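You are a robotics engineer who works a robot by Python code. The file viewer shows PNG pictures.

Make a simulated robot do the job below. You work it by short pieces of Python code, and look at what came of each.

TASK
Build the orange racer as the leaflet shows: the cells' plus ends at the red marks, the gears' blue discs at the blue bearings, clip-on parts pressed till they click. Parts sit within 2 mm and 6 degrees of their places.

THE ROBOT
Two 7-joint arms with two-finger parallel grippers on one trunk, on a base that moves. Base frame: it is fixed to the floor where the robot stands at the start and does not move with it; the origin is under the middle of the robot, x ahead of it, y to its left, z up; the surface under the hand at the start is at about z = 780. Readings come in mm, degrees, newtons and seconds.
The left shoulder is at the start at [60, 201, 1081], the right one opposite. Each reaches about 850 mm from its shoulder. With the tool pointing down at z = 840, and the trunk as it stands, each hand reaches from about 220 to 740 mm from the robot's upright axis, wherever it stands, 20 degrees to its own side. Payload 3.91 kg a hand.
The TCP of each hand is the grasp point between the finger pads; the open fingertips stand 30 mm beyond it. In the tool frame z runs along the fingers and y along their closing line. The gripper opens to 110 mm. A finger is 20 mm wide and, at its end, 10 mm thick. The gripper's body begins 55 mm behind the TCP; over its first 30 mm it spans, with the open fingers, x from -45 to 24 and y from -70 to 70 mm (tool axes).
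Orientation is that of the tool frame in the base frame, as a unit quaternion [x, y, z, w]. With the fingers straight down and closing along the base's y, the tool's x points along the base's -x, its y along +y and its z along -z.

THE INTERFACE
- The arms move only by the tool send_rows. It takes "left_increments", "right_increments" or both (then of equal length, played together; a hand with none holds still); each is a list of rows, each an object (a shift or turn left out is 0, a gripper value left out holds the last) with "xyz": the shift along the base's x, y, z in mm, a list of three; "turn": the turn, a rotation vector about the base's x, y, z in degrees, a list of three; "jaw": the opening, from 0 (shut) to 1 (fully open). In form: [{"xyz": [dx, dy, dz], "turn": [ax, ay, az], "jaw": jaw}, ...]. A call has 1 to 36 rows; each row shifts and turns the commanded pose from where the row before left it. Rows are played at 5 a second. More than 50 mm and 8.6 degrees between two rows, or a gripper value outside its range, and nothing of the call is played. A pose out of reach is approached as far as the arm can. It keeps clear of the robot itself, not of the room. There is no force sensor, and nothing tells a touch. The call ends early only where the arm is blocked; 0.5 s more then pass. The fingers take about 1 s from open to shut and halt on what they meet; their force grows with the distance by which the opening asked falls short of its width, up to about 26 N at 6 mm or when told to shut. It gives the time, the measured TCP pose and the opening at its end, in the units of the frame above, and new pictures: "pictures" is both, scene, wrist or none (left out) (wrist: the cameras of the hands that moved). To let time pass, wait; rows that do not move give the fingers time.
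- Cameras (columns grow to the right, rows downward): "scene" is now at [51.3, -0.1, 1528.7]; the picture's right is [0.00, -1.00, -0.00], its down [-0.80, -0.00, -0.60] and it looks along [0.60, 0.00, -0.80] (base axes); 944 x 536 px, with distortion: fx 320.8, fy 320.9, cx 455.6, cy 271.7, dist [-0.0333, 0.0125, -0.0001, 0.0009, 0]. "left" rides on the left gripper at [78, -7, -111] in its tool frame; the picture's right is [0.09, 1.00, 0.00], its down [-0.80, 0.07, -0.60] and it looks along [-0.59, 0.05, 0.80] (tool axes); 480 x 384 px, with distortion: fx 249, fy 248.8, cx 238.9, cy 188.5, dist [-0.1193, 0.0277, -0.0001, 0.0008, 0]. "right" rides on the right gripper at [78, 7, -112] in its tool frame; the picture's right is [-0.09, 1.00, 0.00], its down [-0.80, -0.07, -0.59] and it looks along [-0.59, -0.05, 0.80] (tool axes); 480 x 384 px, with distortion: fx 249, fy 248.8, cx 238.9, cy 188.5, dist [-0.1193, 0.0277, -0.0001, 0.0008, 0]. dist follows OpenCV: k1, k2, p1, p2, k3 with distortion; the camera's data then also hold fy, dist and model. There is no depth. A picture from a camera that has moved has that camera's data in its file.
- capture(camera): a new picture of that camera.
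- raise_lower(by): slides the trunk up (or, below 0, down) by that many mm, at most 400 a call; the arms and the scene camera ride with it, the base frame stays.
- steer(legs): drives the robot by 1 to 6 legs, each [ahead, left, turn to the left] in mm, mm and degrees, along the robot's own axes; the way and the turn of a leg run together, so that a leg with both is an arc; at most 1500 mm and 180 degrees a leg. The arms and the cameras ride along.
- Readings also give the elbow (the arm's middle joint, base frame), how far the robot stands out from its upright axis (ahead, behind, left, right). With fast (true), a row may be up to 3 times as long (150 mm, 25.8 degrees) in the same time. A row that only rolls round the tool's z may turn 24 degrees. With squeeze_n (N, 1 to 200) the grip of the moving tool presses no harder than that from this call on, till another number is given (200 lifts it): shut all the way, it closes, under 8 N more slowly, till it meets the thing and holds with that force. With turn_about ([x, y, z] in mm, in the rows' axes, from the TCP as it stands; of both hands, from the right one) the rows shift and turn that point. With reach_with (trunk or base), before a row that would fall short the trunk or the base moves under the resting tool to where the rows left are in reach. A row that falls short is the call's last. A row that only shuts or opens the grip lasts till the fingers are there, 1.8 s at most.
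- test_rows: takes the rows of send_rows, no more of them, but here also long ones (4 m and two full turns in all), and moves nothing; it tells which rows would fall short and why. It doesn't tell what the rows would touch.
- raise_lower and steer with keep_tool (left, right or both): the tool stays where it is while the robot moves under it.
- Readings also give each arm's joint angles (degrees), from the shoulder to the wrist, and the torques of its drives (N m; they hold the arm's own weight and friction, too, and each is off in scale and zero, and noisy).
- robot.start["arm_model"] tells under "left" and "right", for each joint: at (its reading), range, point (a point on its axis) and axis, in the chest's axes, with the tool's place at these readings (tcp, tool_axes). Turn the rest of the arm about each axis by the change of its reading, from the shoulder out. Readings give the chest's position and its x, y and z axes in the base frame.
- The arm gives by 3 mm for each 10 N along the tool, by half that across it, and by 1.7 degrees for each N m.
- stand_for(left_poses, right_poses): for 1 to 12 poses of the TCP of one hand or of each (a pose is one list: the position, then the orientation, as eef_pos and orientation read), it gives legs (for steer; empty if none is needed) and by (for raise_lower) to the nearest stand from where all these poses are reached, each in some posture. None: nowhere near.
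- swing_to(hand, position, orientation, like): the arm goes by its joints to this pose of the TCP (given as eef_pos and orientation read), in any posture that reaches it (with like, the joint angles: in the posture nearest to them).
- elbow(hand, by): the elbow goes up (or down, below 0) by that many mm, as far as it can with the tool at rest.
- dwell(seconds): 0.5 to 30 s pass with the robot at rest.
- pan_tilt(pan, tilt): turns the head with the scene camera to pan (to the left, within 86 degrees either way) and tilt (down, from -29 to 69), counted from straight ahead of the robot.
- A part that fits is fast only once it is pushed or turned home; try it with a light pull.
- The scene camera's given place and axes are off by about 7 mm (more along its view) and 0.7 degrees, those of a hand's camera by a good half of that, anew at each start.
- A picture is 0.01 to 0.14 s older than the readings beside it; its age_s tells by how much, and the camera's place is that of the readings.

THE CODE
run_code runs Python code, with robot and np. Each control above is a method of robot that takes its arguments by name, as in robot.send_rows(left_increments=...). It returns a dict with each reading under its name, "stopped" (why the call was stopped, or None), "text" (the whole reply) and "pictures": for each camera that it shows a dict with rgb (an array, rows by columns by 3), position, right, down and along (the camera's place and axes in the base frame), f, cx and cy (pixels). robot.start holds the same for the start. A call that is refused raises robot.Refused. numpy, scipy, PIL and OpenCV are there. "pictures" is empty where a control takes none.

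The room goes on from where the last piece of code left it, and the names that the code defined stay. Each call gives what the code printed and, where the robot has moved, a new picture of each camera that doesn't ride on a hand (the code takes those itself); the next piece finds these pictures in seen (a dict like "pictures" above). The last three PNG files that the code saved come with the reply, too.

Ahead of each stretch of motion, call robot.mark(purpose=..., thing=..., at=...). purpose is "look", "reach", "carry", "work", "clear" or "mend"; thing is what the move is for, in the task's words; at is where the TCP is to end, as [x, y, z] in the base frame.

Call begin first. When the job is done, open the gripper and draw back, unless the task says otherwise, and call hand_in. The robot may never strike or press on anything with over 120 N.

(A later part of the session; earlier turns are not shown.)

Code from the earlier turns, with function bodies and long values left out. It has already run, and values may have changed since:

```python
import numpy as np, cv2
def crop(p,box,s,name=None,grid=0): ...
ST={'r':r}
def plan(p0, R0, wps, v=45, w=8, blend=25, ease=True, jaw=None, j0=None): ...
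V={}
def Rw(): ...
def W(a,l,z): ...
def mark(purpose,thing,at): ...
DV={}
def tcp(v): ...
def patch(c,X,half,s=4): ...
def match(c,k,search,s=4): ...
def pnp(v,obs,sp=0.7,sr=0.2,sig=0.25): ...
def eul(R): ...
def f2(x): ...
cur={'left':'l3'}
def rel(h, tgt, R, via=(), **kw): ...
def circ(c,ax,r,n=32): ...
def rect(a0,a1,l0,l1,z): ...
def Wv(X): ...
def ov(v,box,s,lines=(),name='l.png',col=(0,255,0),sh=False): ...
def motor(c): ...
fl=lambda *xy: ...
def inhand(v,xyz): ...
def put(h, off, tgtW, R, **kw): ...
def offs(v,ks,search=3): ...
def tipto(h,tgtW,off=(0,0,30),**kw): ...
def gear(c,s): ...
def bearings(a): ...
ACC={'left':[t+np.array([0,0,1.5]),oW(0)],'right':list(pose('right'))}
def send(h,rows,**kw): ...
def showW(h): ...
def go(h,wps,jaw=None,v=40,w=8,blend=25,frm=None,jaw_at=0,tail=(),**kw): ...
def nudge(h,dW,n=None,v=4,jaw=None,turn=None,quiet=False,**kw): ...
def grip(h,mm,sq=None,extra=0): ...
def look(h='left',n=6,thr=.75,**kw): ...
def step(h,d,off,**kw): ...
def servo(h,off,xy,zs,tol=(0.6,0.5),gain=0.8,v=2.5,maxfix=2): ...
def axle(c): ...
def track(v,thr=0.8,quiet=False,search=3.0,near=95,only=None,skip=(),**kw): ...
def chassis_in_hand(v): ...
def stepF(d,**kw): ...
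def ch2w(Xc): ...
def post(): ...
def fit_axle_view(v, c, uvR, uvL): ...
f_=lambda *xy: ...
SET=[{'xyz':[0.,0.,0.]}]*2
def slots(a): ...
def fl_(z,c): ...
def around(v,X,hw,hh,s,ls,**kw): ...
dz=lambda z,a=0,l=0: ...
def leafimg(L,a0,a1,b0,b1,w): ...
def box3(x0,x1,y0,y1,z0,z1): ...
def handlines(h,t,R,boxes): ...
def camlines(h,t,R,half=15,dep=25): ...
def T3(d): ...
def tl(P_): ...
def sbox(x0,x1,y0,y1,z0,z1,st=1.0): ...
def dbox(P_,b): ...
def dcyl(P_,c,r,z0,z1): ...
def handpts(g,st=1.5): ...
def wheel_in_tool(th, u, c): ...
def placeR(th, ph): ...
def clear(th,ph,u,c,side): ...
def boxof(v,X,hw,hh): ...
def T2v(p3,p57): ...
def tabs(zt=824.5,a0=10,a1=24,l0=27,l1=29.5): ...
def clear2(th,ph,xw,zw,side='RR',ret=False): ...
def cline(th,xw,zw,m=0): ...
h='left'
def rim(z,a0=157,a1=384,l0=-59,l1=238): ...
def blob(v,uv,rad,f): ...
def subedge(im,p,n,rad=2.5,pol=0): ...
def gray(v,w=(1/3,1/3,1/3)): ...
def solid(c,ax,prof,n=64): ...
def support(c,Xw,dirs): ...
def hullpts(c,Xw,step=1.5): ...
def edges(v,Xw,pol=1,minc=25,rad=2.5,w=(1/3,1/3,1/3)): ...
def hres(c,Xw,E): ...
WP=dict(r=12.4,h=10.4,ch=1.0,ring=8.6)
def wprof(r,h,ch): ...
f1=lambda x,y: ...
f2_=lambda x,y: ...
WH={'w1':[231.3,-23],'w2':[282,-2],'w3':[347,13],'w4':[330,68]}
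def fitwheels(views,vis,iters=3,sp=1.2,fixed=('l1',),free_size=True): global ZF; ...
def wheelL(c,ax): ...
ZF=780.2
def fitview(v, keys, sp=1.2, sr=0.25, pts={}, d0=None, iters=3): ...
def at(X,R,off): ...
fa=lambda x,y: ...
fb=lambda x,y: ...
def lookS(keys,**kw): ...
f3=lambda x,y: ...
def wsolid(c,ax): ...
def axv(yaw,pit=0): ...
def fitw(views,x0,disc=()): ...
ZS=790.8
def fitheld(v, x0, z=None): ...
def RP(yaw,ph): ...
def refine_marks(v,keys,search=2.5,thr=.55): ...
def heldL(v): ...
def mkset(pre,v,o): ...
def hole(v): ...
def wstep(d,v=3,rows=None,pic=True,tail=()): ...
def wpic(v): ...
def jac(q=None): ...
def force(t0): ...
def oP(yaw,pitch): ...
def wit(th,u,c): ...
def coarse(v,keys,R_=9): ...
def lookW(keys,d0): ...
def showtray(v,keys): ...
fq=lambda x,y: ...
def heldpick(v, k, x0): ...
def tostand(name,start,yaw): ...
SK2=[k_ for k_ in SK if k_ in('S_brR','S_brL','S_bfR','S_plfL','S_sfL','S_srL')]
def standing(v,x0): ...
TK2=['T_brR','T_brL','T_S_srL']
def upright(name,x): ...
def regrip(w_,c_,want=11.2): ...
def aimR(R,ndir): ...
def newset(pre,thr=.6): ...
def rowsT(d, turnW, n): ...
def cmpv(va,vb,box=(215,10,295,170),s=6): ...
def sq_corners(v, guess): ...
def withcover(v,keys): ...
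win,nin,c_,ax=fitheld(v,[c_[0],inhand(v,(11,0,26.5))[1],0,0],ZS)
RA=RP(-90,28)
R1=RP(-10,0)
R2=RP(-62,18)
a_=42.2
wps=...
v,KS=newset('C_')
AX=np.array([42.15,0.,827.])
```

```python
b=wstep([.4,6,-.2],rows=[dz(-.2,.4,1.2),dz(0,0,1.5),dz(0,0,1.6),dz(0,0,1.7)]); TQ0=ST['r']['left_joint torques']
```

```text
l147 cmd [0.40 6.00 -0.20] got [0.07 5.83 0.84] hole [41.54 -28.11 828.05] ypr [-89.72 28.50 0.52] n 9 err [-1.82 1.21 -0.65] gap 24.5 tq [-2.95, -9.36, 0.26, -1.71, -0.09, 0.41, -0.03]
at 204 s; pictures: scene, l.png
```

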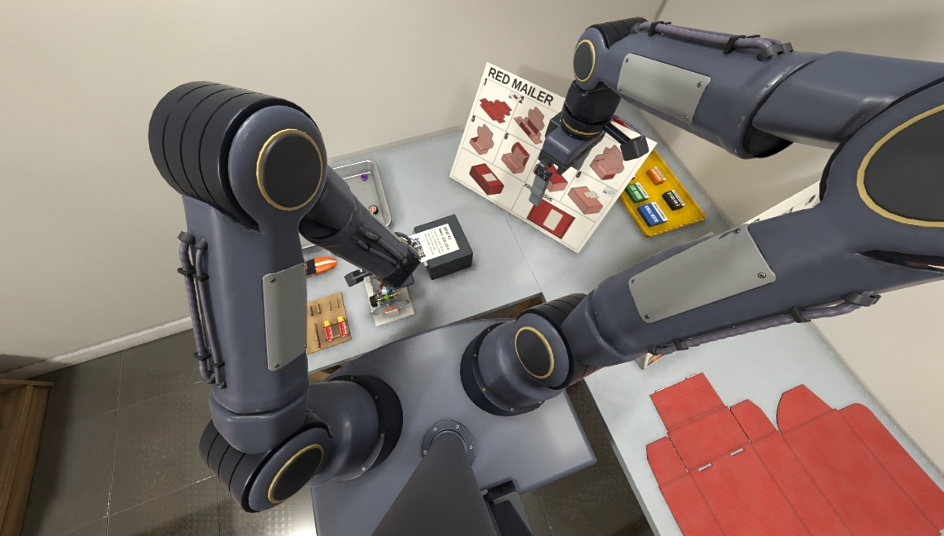

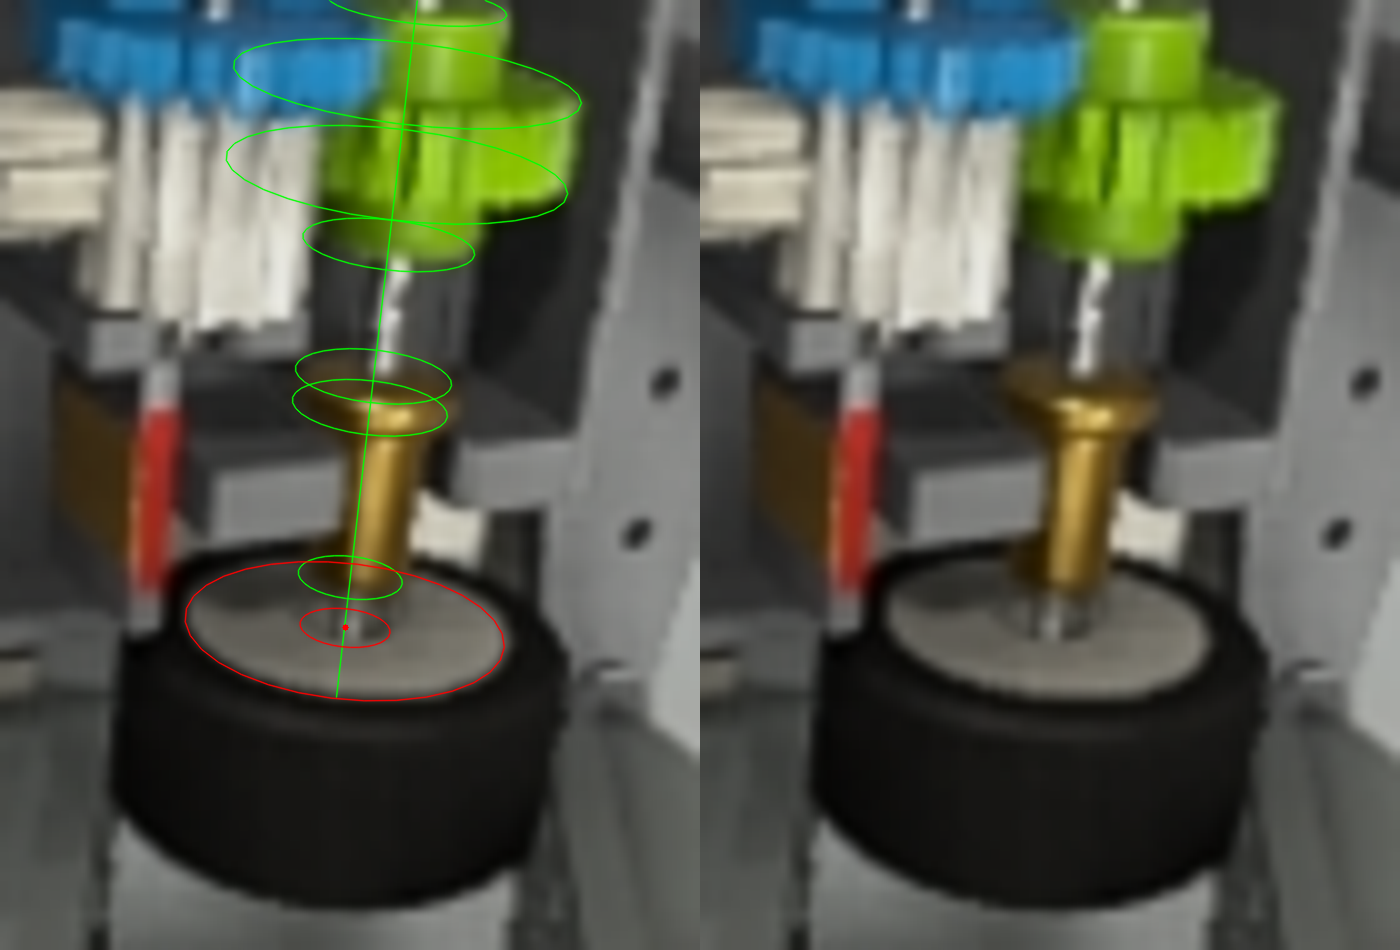

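```python
mark('work','third wheel',at((42,-30,827),RA,win))
b=wstep([.1,7.4,-1],rows=[dz(-.7,.1,1.7),dz(-.3,0,1.8),dz(0,0,1.6),dz(0,0,1.3),dz(0,0,1.0)]); print(force(TQ0))
crop(V[cur[h]],(0,0,330,230),4,'l2.png')
```

```text
l148 cmd [0.10 7.40 -1.00] got [0.23 2.65 -1.82] hole [41.77 -25.46 826.23] ypr [-91.94 28.61 0.18] n 7 err [-2.32 -3.19 -1.58] gap 24.5 tq [-0.87, -8.13, -1.93, 3.39, 0.44, 1.37, 0.03]
[-4.3  9.8  3.5]
at 206 s; pictures: scene, l.png, l2.png
```

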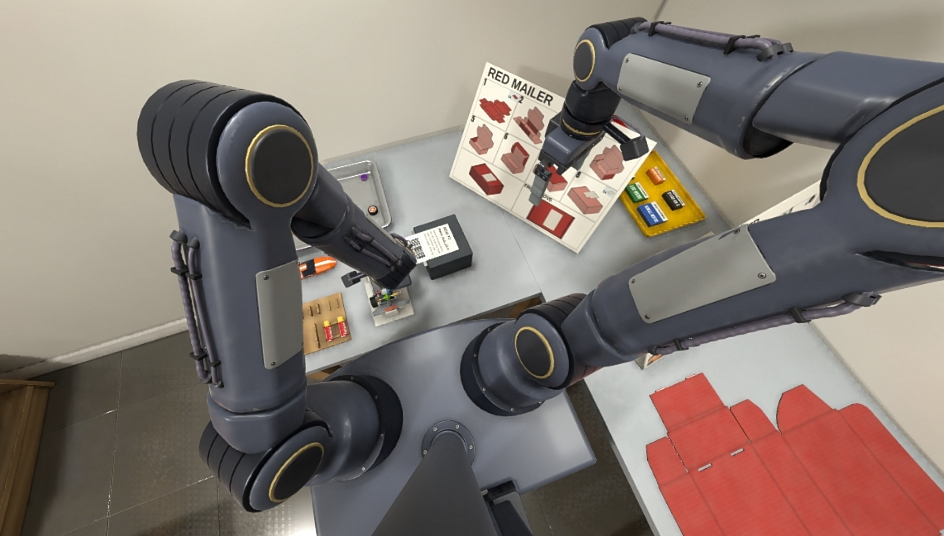

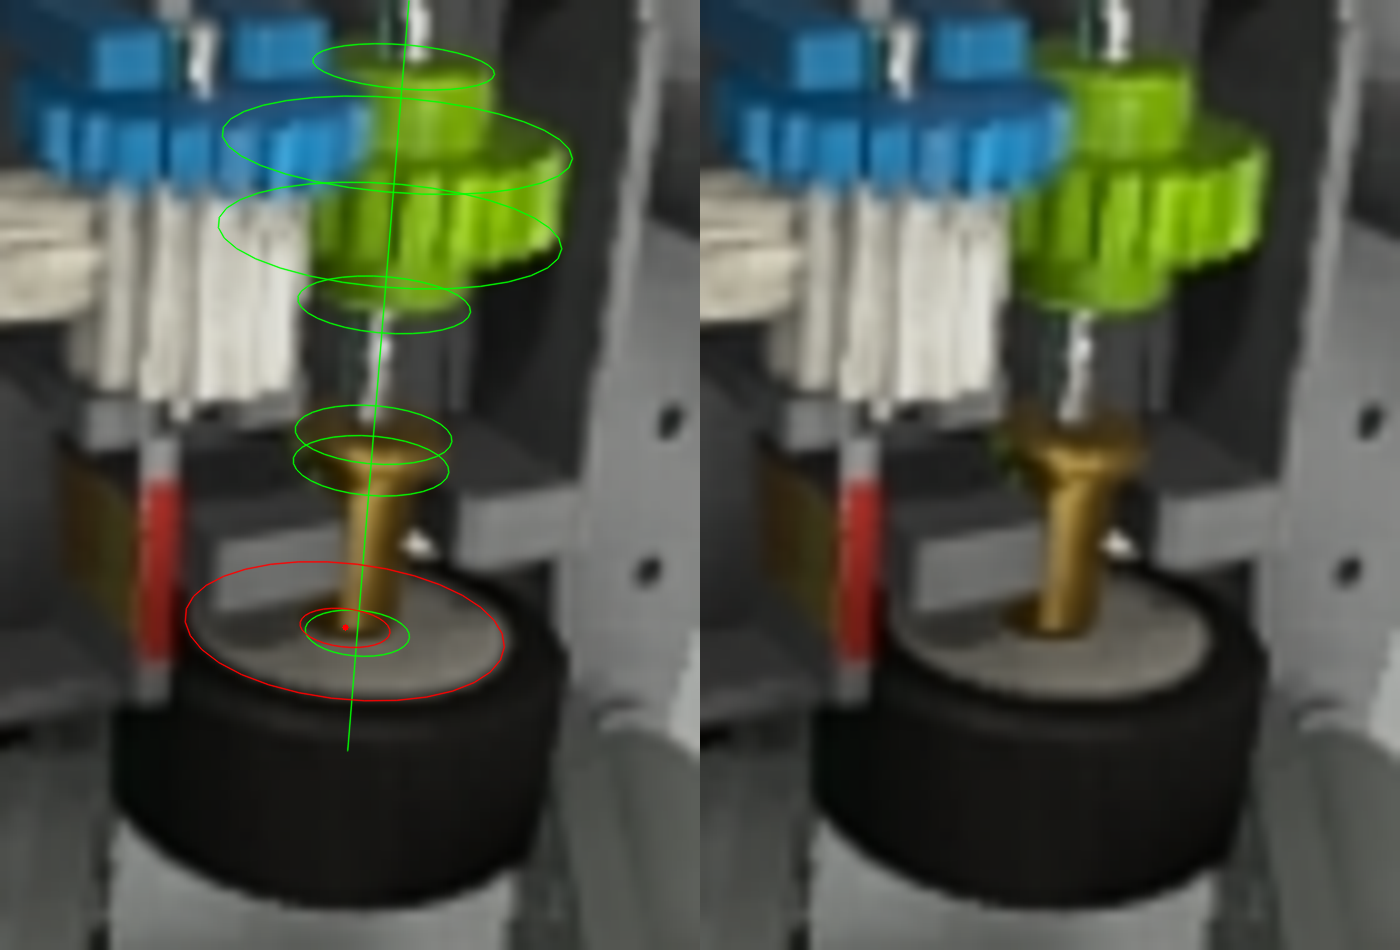

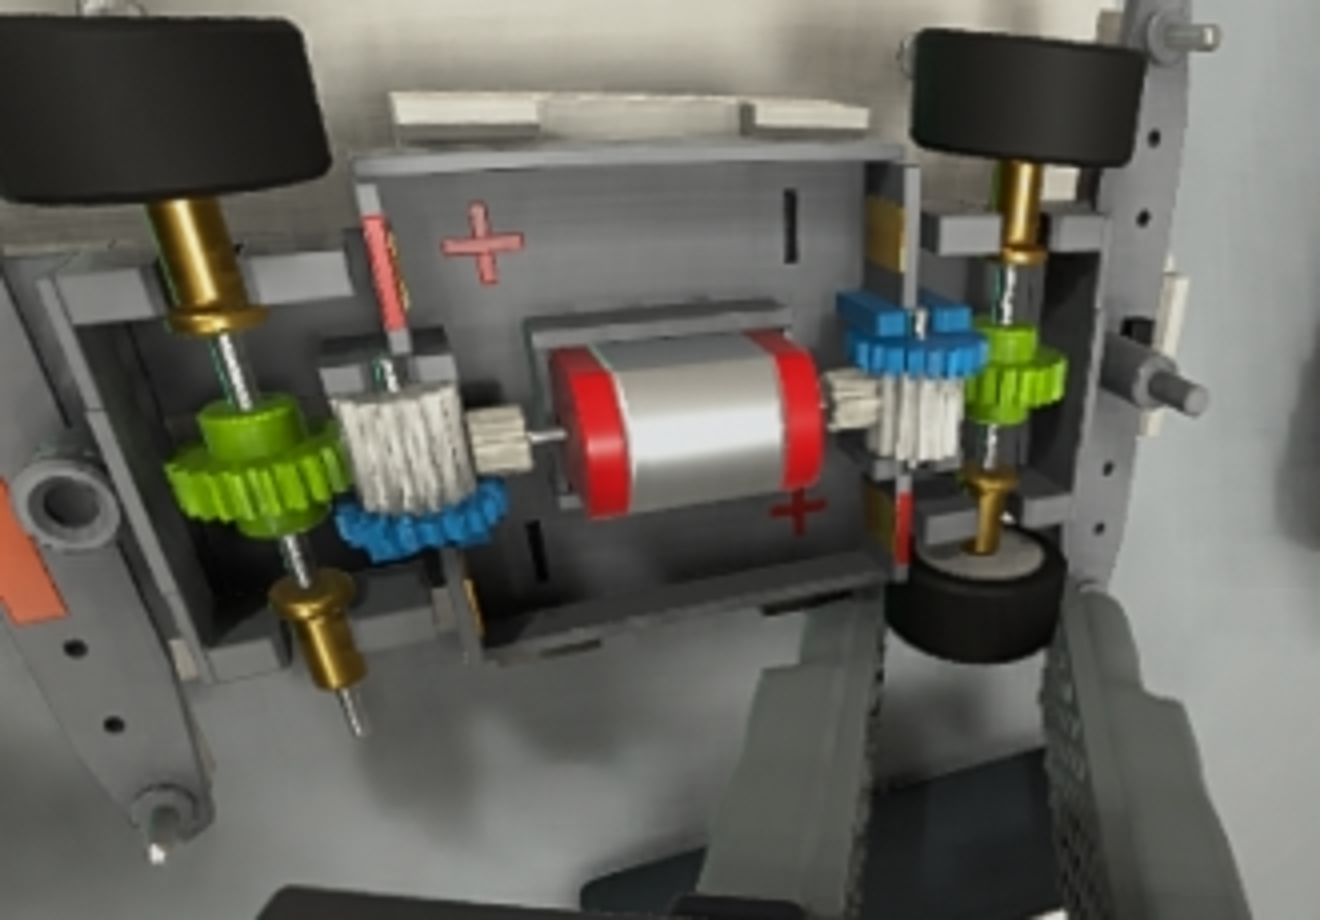

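```python
va=cur[h]
b=wstep([.3,-7.6,0],v=2.6,pic=False); print(force(TQ0)); cmpv(va,cur[h])
```

```text
l149 cmd [0.30 -7.60 0.00] got [0.71 -0.88 0.36] hole [42.48 -26.34 826.59] ypr [-90.36 28.57 0.69] n 8 err [-1.51 3.41 -1.09] gap 24.5 tq [-3.58, -8.72, 0.09, -2.12, -0.07, 0.42, -0.03]
[ 0.9 -0.6 -1.4]
at 206 s; pictures: scene, l.png
```

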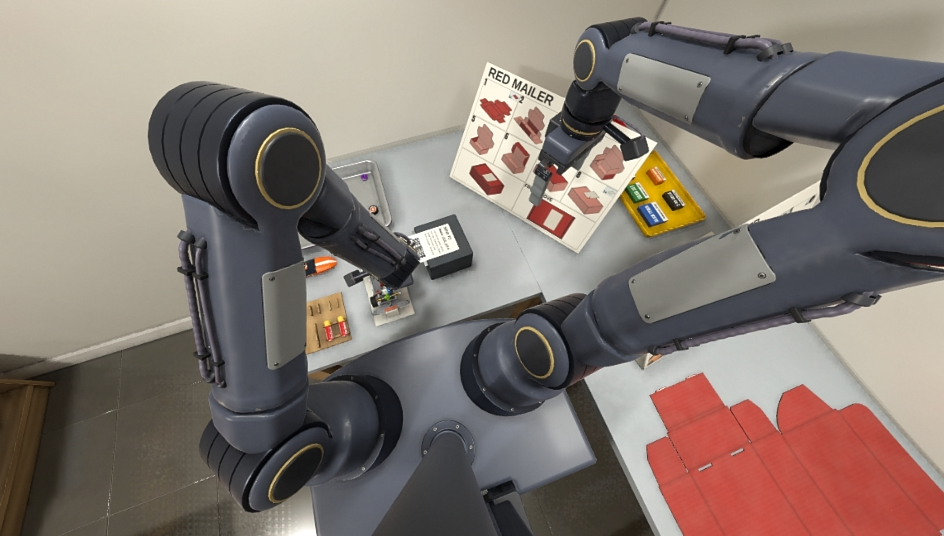

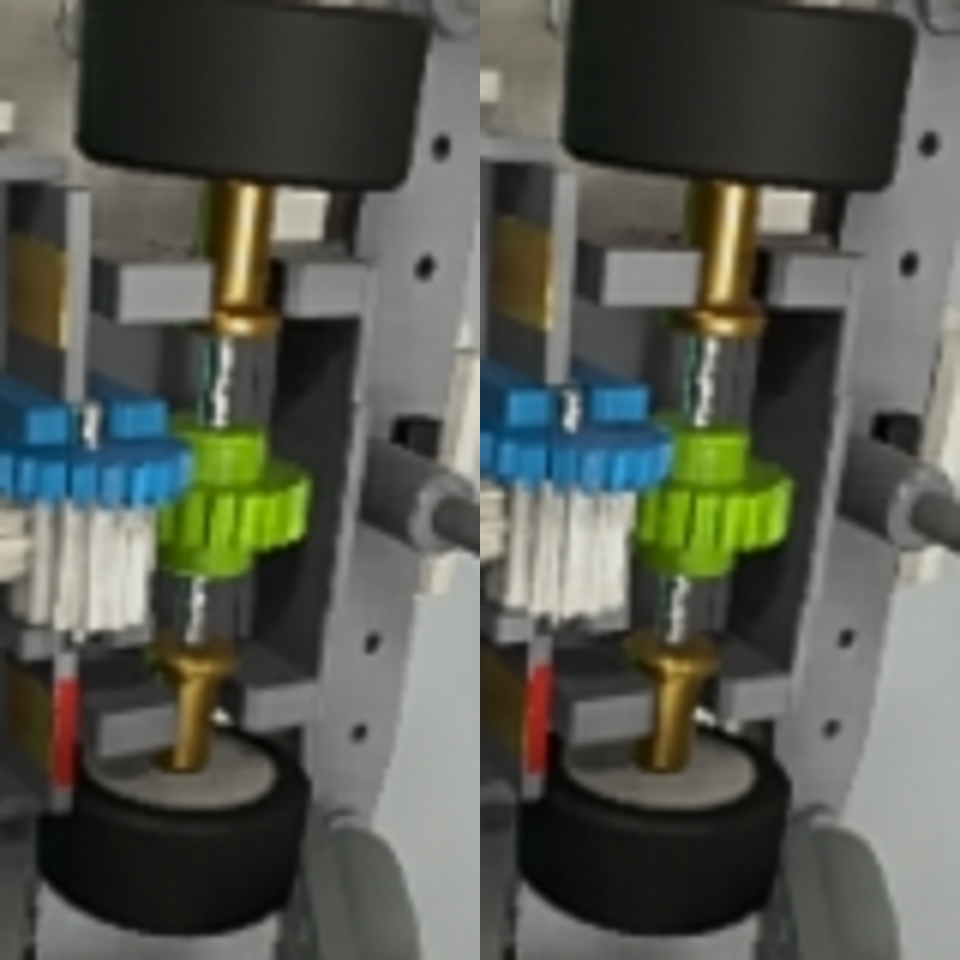

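```python
mark('clear','third wheel',ACC[h][0]+Rw().apply([0,-7,40]))
send(h,[dz(.2,-.2,.5),{'jaw':31/110}])
v=lookS(KS,search=4,quiet=True); print(f2(hole(v)),V[v]['gap']); crop(V[v],(0,0,330,230),4,'l3.png')
k='w1'; RK=oP(-90,43); tgt=np.array([*WH[k],ZF+WP['h']/2]); back=np.array([0,1.,0]); wt=wit(43,1.2,1.3)
p0,R0=ACC[h]
mark('reach','fourth wheel',at(tgt,RK,wt))
Ra=RP(-90,15); Rb=oP(-90,36)
wps=[(p0+Rw().apply([0,-7,1]),R0),(p0+Rw().apply([-8,-8,30]),R0),(at((70,-35,885),Ra,wt),Ra),(at((222,-12,858),Rb,wt),Rb),(at(tgt+back*3+[0,0,22],RK,wt),RK)]
r=go(h,wps,v=26,w=7,blend=18,tail=SET)
v=lookW([k],np.r_[Rw().apply(back*2.5),0,0,0]); print(f2(inhand(v,wt)-tgt),f2(eul(tcp(v)[1])),f2(eul(RK)))
showtray(v,['w1']); crop(V[v],(0,0,480,260),3,'l2.png')
```

```text
[42.51 -26.72 827.20] 30.8
left W [227.7  -1.3 833.2] ypr [-89.7   0.4  42.7] err [-3.3  2.7  0.3] gap 30.8 q [24.7, 73.7, 42.1, 75.1, -26.3, 42.7, -78.5] tq [-5.93, -13.04, 3.94, -1.17, 0.33, -0.42, 0.08] t 211.0
l151 d [-0.33 0.24 -0.12 -0.02 -0.01 -0.00] cost 0.8 61
[-3.42 5.97 22.08] [-89.74 0.47 42.73] [-90.00 0.00 43.00]
at 211 s; pictures: scene, l3.png, l.png, l2.png
```

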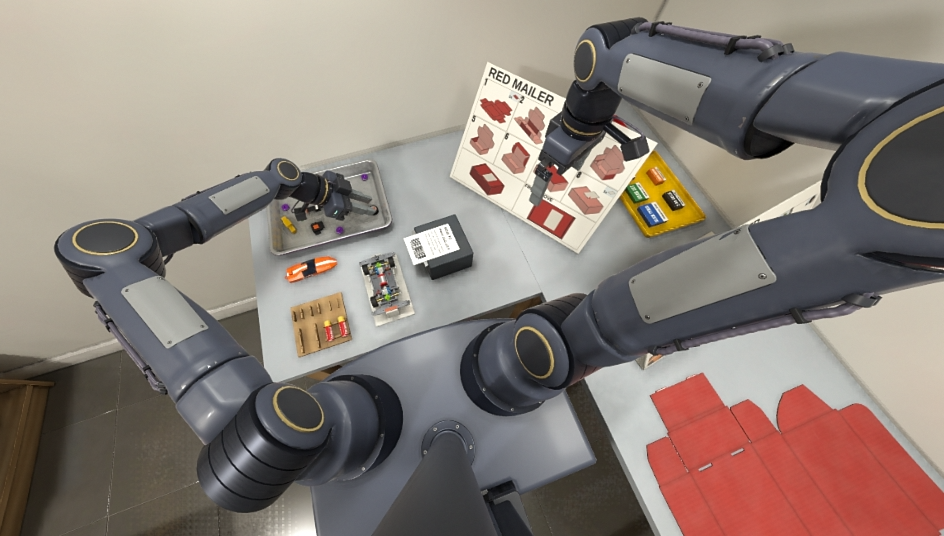

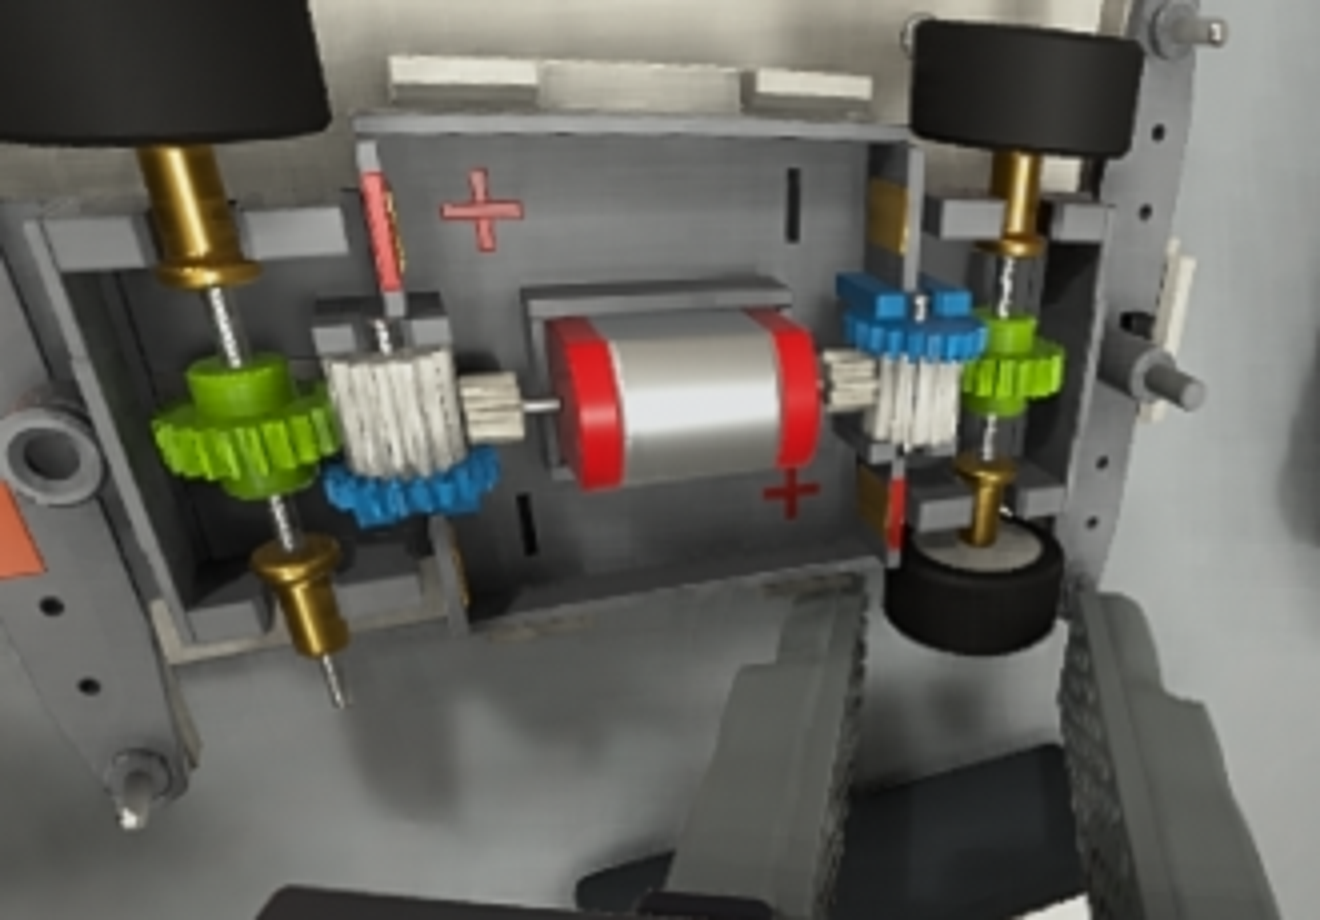

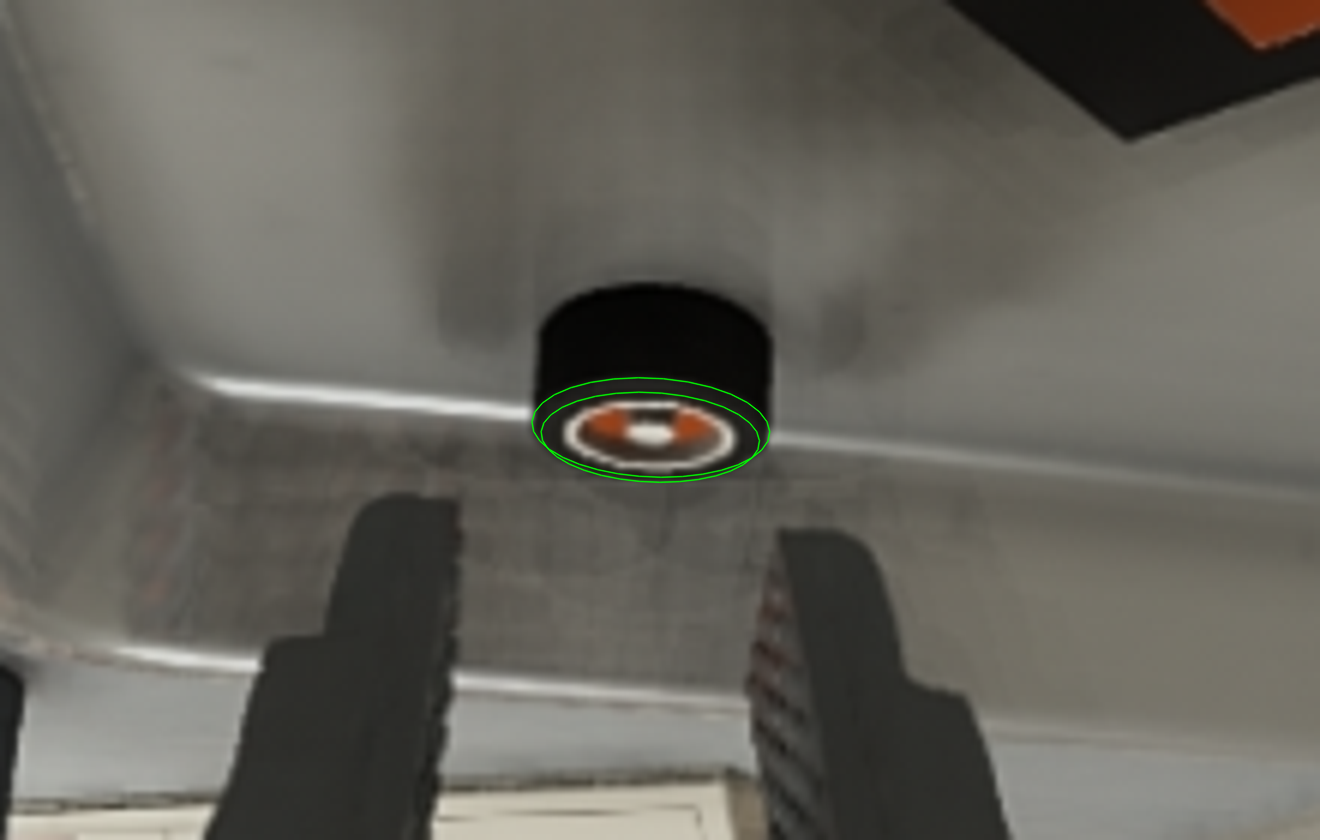

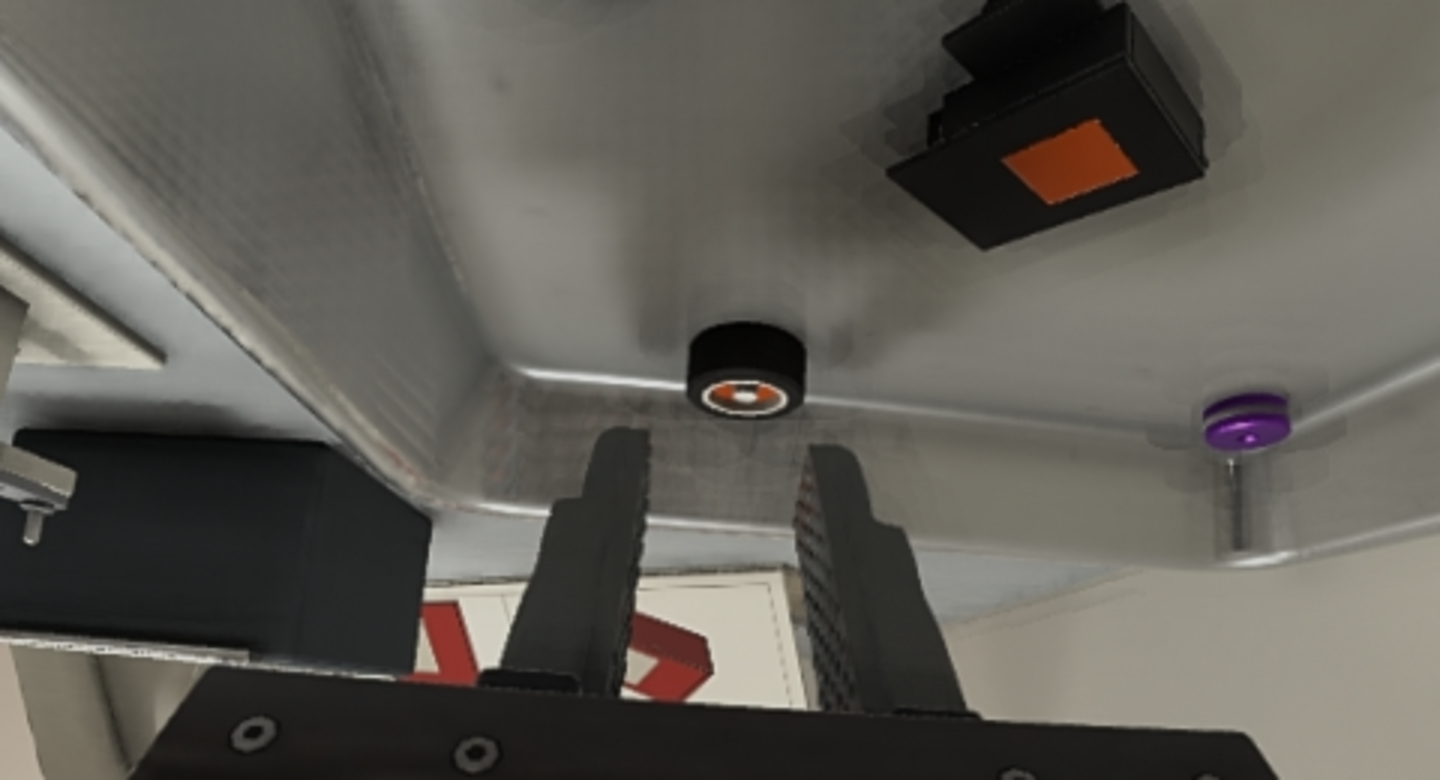

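```python
withcover(v,['w1']); d=tgt-inhand(v,wt); print(d,f2(eul(tcp(v)[1])))
p0=ACC[h][0]
r=go(h,[(p0+Rw().apply([d[0]*.65,d[1]*.7,d[2]+12.5]),RK)],v=5,tail=SET[:1])
v=lookW(['w1'],DV[v]); withcover(v,['w1']); d=tgt-inhand(v,wt); print(d)
if abs(d[0])<3 and abs(d[1])<4:
    send(h,[dz(d[2]*.2,d[0]*.8,d[1]*.6),dz(d[2]*.35,0,d[1]*.2),dz(d[2]*.3),dz(d[2]*.15+.3)]+list(SET[:1]))
    v=lookW(['w1'],DV[v]); withcover(v,['w1']); print(f2(inhand(v,wt)-tgt),f2(eul(tcp(v)[1])))
showtray(v,['w1'])
```

```text
l151 d [-0.81 -0.73 -1.11 -0.56 -0.06 0.14] cost 21.5 71
['[0.79 -1.25]', '[-0.02 -0.35]', '[-0.19 0.59]', '[-0.88 0.52]']
[  3.4  -4.7 -21.2] [-89.59 0.68 43.23]
left W [233.5  -4.8 825. ] ypr [-89.7   0.4  42.7] err [0.2 2.5 0.8] gap 30.8 q [24.1, 75.3, 41.8, 73.2, -26.5, 42.9, -79.0] tq [-5.89, -12.78, 4.1, -1.24, 0.34, -0.39, 0.05] t 211.8
l152 d [-1.48 0.55 -0.14 -0.02 -0.02 -0.01] cost 1.3 62
l152 d [-2.03 -0.49 -1.01 -0.55 -0.10 0.15] cost 21.7 71
['[0.72 -1.33]', '[-0.03 -0.32]', '[-0.16 0.59]', '[-0.83 0.50]']
[ -1.1  -1.  -13.1]
l153 d [-1.12 1.59 -0.21 -0.02 -0.04 -0.01] cost 1.4 60
l153 d [-1.69 -0.04 -1.13 -0.55 -0.08 0.08] cost 29.5 68
['[1.00 -1.36]', '[-0.03 -0.39]', '[-0.15 0.73]', '[-1.26 0.72]']
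[-0.86 -0.24 -0.80] [-89.65 0.70 43.21]
at 213 s; pictures: scene, l.png
```

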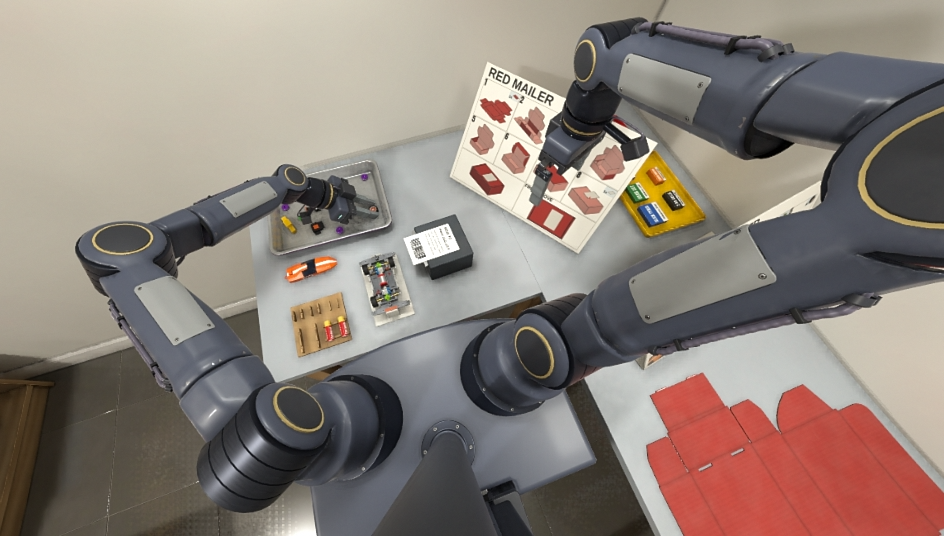

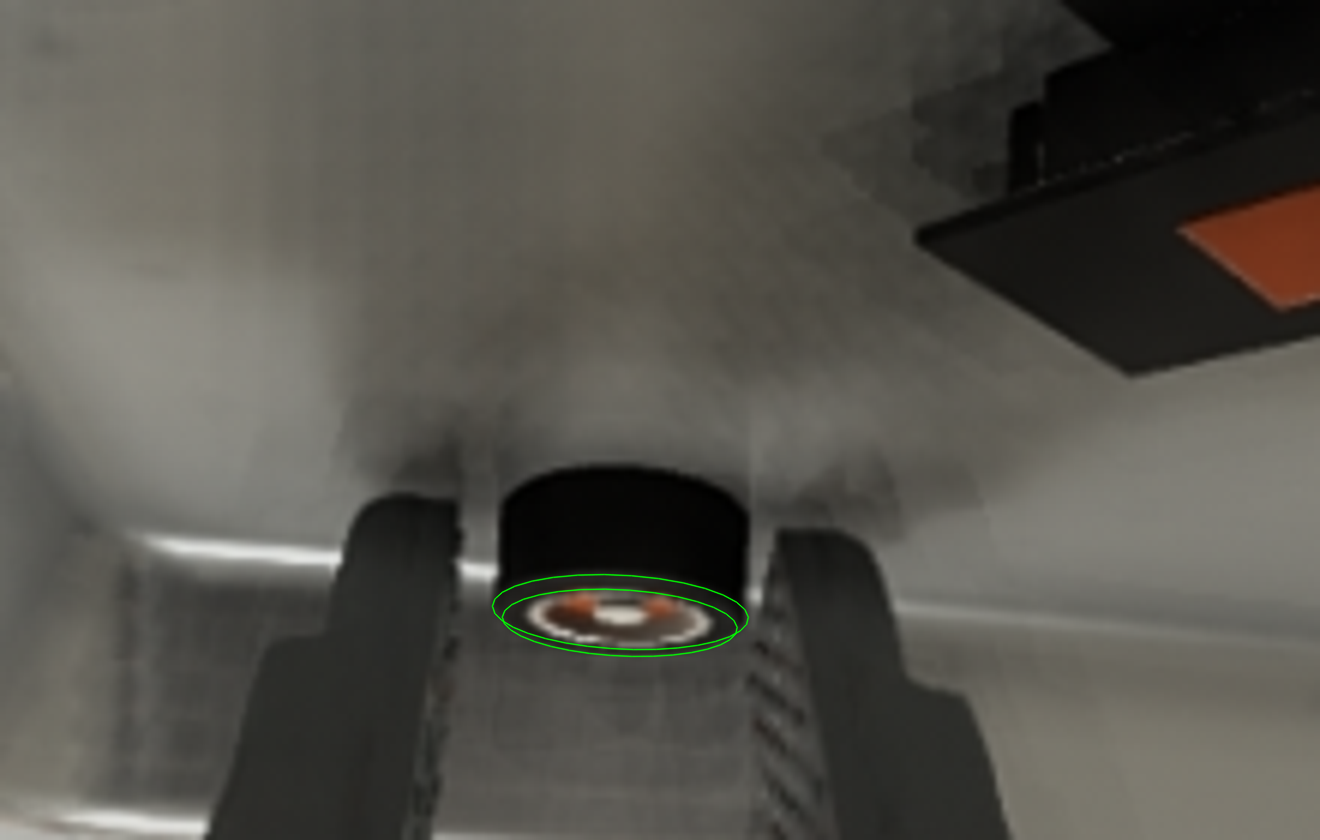

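```python
grip(h,0); g=ST['r']['left_finger_gap']; assert 24<g<26
dv=DV[v].copy(); v=look(h,quiet=True,only=()); DV[v]=dv; withcover(v,['w1'])
t,R_=tcp(v); win=R_.inv().apply(W(*tgt)-t); nin=R_.inv().apply([0,0,-1.]); print(f2(win)); win[1]=0
v=tostand('fourth wheel',tgt,-90)
n_=Rw().inv().apply(tcp(v)[1].apply(nin)); print(n_)
ov(v,(190,110,300,190),10,wheelL(inhand(v,win),n_),'l.png')
```

```text
left W [231.4  -6.3 811.4] ypr [-89.7   0.3  42.6] err [-1.   1.9  0. ] gap 24.9 q [24.3, 76.7, 41.3, 72.9, -26.8, 41.9, -79.8] tq [-5.87, -12.68, 4.45, -1.14, 0.34, -0.3, 0.07] t 213.9
l154 d [-1.27 -1.21 -1.72 -0.91 -0.32 0.25] cost 27.8 44
['[0.41 -1.35]', '[-0.18 -0.40]', '[0.12 0.78]', '[-1.32 0.70]']
[5.04 -0.05 27.28]
left W [ 57.1  82.1 812.2] ypr [ -0.4  -0.1 -47.1] err [-1.3 -1.4 -0.5] gap 24.9 q [-8.9, 70.6, -8.6, 76.6, -3.7, 81.8, 13.2] tq [-5.28, -12.22, 0.74, -3.68, 0.16, 1.02, 0.01] t 218.7
l155 tip [36.76 82.85 790.84] ypr [-0.72 0.02 -46.59] sd [0.10 0.10 0.23] d [1.49 -0.06 -0.74 -0.10 -0.54 -0.33] n 17 bad [] rms [0.11]
[35.27 82.87 796.37] [ 0.2 -0.9 -1.3  0.  -0.4 -0.7]
[-1. -0. -0.]
at 219 s; pictures: scene, l.png
```

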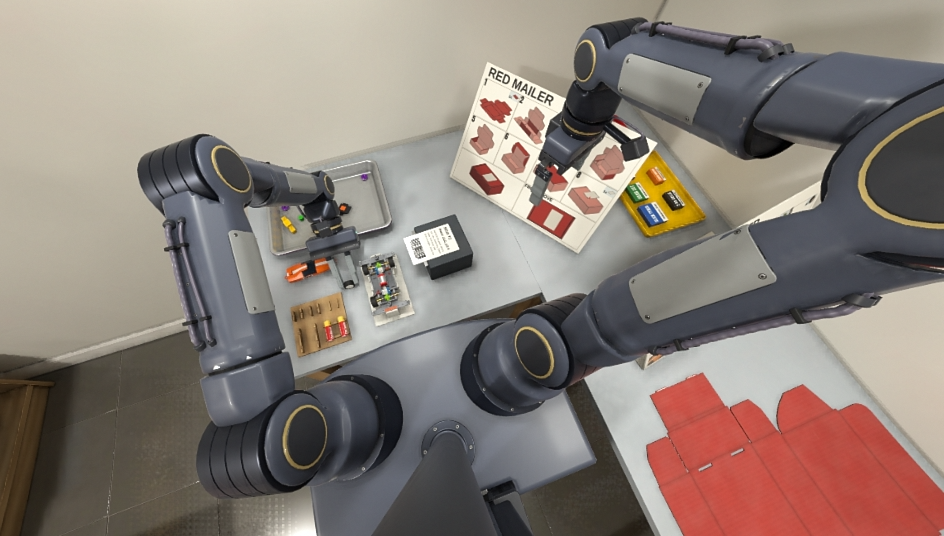

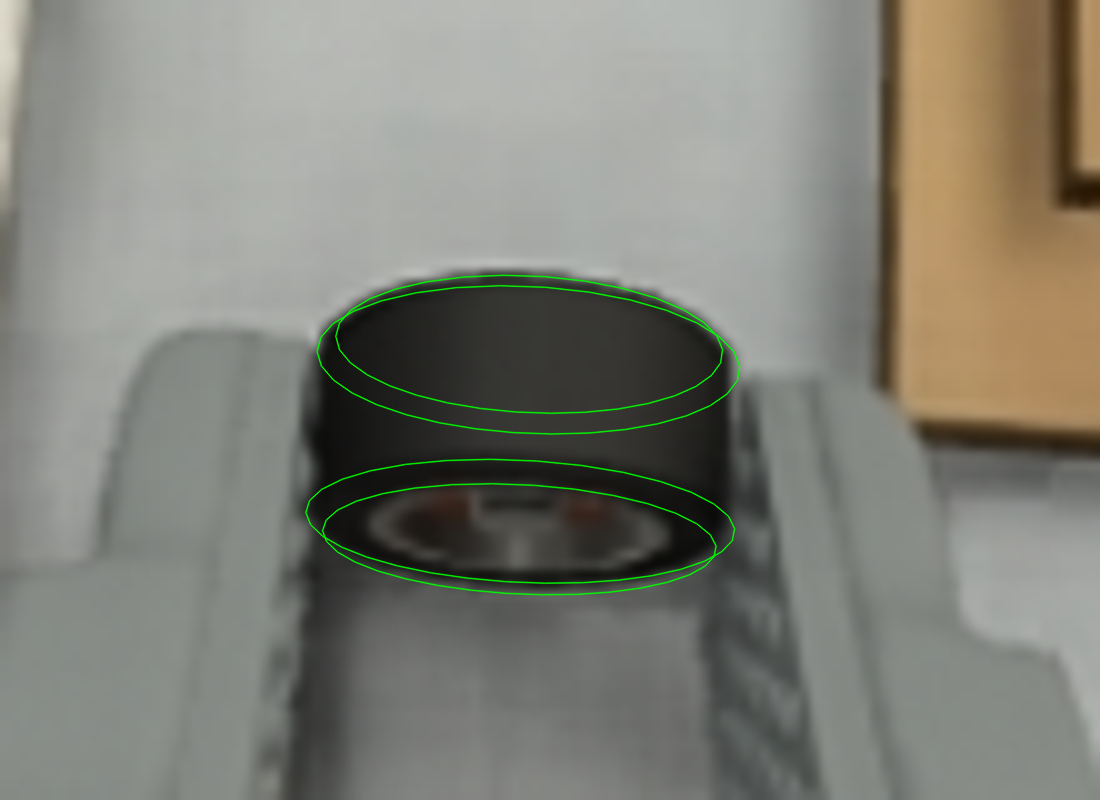

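```python
send(h,[dz(-1.9,.4,.3),dz(-1.0,.2,.2),{'xyz':[0.,0,0]}]); print(ST['r']['left_joint torques'])
v=lookS(SK2,search=4); print(f2(inhand(v,win)),V[v]['err'])
tipz=inhand(v,(0,0,30))[2]
assert tipz<789.2 or ST['r']['left_joint torques'][5]<0
send(h,[{'jaw':31/110}]); v=lookS(SK2,search=4); x=standing(v,[*inhand(v,win)[:2],0])
ov(v,(190,110,300,190),10,wheelL((x[0],x[1],ZS),axv(x[2])),'l2.png')
assert abs(x[2])<2.5 and abs(x[1]-inhand(v,win)[1])<3
v,w_,c_=upright('fourth wheel',x)
```

```text
[-5.03, -12.27, 0.74, -3.69, 0.08, 0.92, 0.02]
l156 tip [37.76 83.32 788.13] ypr [-0.71 0.01 -46.65] sd [0.12 0.13 0.29] d [1.82 -1.34 -0.98 -0.09 -0.48 -0.31] n 16 bad ['S_rib0'] rms [0.18]
[36.28 83.34 793.66] [ 0.6 -1.  -1.1  0.  -0.3 -0.7]
l157 tip [37.76 83.20 788.73] ypr [-0.69 0.04 -46.66] sd [0.12 0.14 0.29] d [1.88 -1.35 -0.88 -0.06 -0.48 -0.30] n 16 bad [] rms [0.14]
standing [35.06 81.53 0.68] 0.59 84
left W [ 46.6  82.  818.7] ypr [-0.3  0.5 -0.1] err [-0.4  0.9  0.1] gap 30.7 q [-26.7, 51.4, -20.0, 116.8, -14.3, 18.9, 27.2] tq [-4.32, -9.57, 0.41, -2.57, 0.06, 0.0, -0.01] t 222.4
l158 tip [46.25 81.91 787.09] ypr [-0.25 0.68 0.06] sd [0.06 0.05 0.16] d [-0.50 -0.29 -1.61 0.17 -0.21 0.03] n 13 bad [] rms [0.23]
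wheel [35.07 81.32 0.50 -0.26] cost 0.59 90
[11.17 -0.59 26.27] [1.0, -0.013, 0.003] [-0.8  0.4 -1.5  0.7 -0.1 -0.2]
at 222 s; pictures: scene, l2.png, l.png
```

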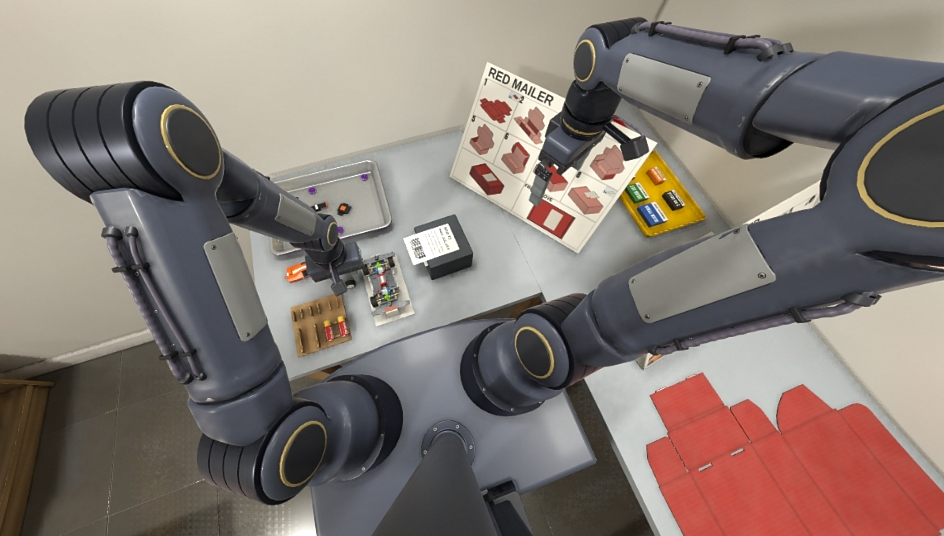

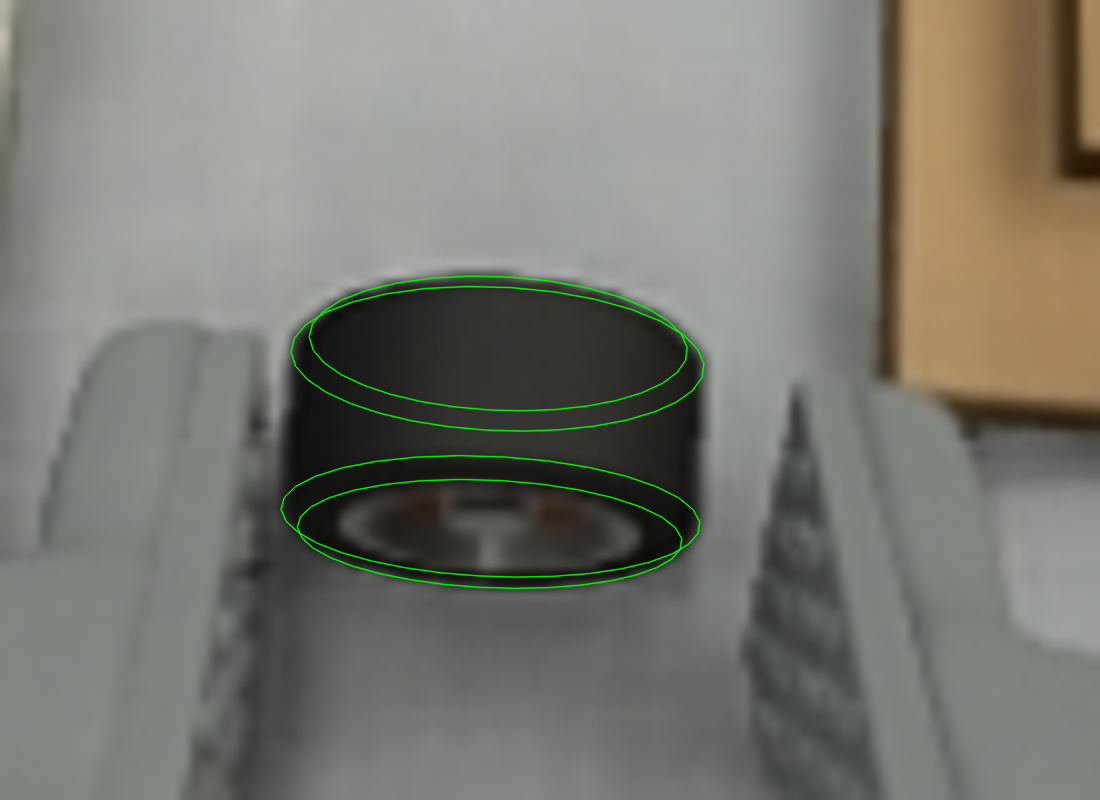

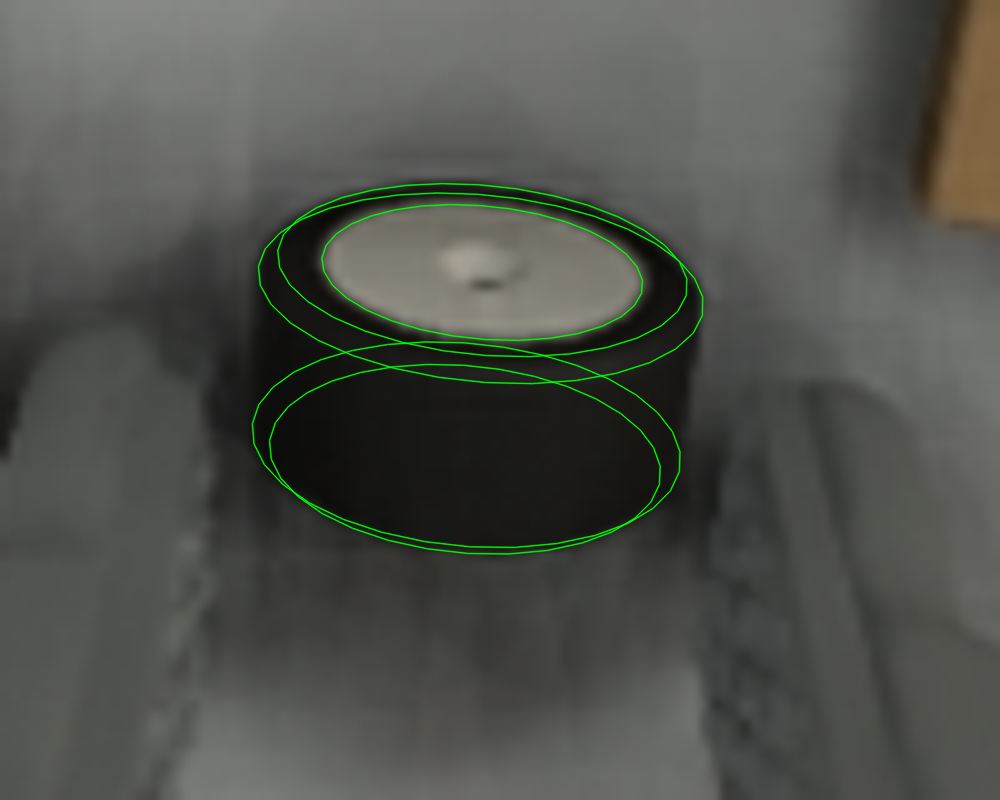

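```python
grip(h,0); assert 24<ST['r']['left_finger_gap']<26
v=lookS(TK2,search=4); win,nin,c_,ax=fitheld(v,[c_[0],inhand(v,(11,0,26.5))[1],0,0],ZS); print(f2(win),nin.round(3).tolist())
assert 10.3<win[0]<12.3
RA=RP(-90,-28); R1=RP(-10,0);R2=RP(-62,-18); a_=-42
mark('carry','fourth wheel',at((a_,-31.5,827),RA,win))
wps=[(at((28,78,868),R1,win),R1),(at((-25,-12,874),R2,win),R2),(at((a_,-44,858),RA,win),RA),(at((a_+.5,-44,830),RA,win),RA)]
r=go(h,wps,v=20,w=7,blend=15,tail=SET)
v,KS=newset('D_'); AX=np.array([-42.15,0.,827.])
ov(v,(195,0,300,175),7,axle(AX)+[(L,(255,0,0)) for L in heldL(v)],'l2.png'); crop(V[v],(0,0,480,260),3,'l.png')
```

```text
left W [ 46.6  82.8 818.9] ypr [-0.3  0.6 -0.1] err [-0.3  1.7  0.3] gap 24.7 q [-26.8, 51.4, -20.0, 116.7, -14.2, 19.1, 27.2] tq [-4.01, -9.1, 0.22, -2.08, 0.02, -0.11, 0.04] t 223.2
l159 tip [46.16 81.62 787.73] ypr [-0.25 0.70 -0.04] sd [0.06 0.05 0.16] d [-0.93 -1.37 -1.17 0.11 -0.10 0.03] n 12 bad [] rms [0.16]
wheel [35.15 81.77 0.47 0.73] cost 1.48 101
[11.02 0.15 26.94] [1.0, -0.013, -0.012]
left W [-28.7 -55.7 853.5] ypr [-90.4 -27.5   0.4] err [ 0.3 -0.7 -0.4] gap 24.8 q [-16.6, 59.7, 15.5, 101.5, -19.0, 55.5, -40.4] tq [-4.67, -11.03, 2.25, -2.27, 0.23, 0.26, 0.08] t 227.5
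l160 tip [-42.28 -54.92 827.11] ypr [-90.49 -26.95 0.73] sd [0.07 0.06 0.27] d [0.33 1.02 0.35 -0.45 -0.40 0.05] n 9 bad ['minL', 'oR1', 'redR'] rms [0.27]
{'hrRo': '[-0.06 -0.04]', 'hrRi': '[-0.05 0.23]', 'hfRo': '[0.24 0.62]', 'hfRi': '[0.33 0.36]', 'hfLi': '[-0.33 -0.03]', 'plusL': '[-0.21 0.07]', 'minL': '[0.02 -0.75]', 'minR': '[-0.15 -0.03]', 'redL': '[0.33 -0.15]', 'oL1': '[0.34 -0.31]'} [0.35 1.22 0.53 -0.71 -0.33 0.05] [0.1 0.1 0.3] hole [-40.80 -37.94 829.78] n [-0.003, 1.0, 0.0]
at 228 s; pictures: scene, l2.png, l.png
```

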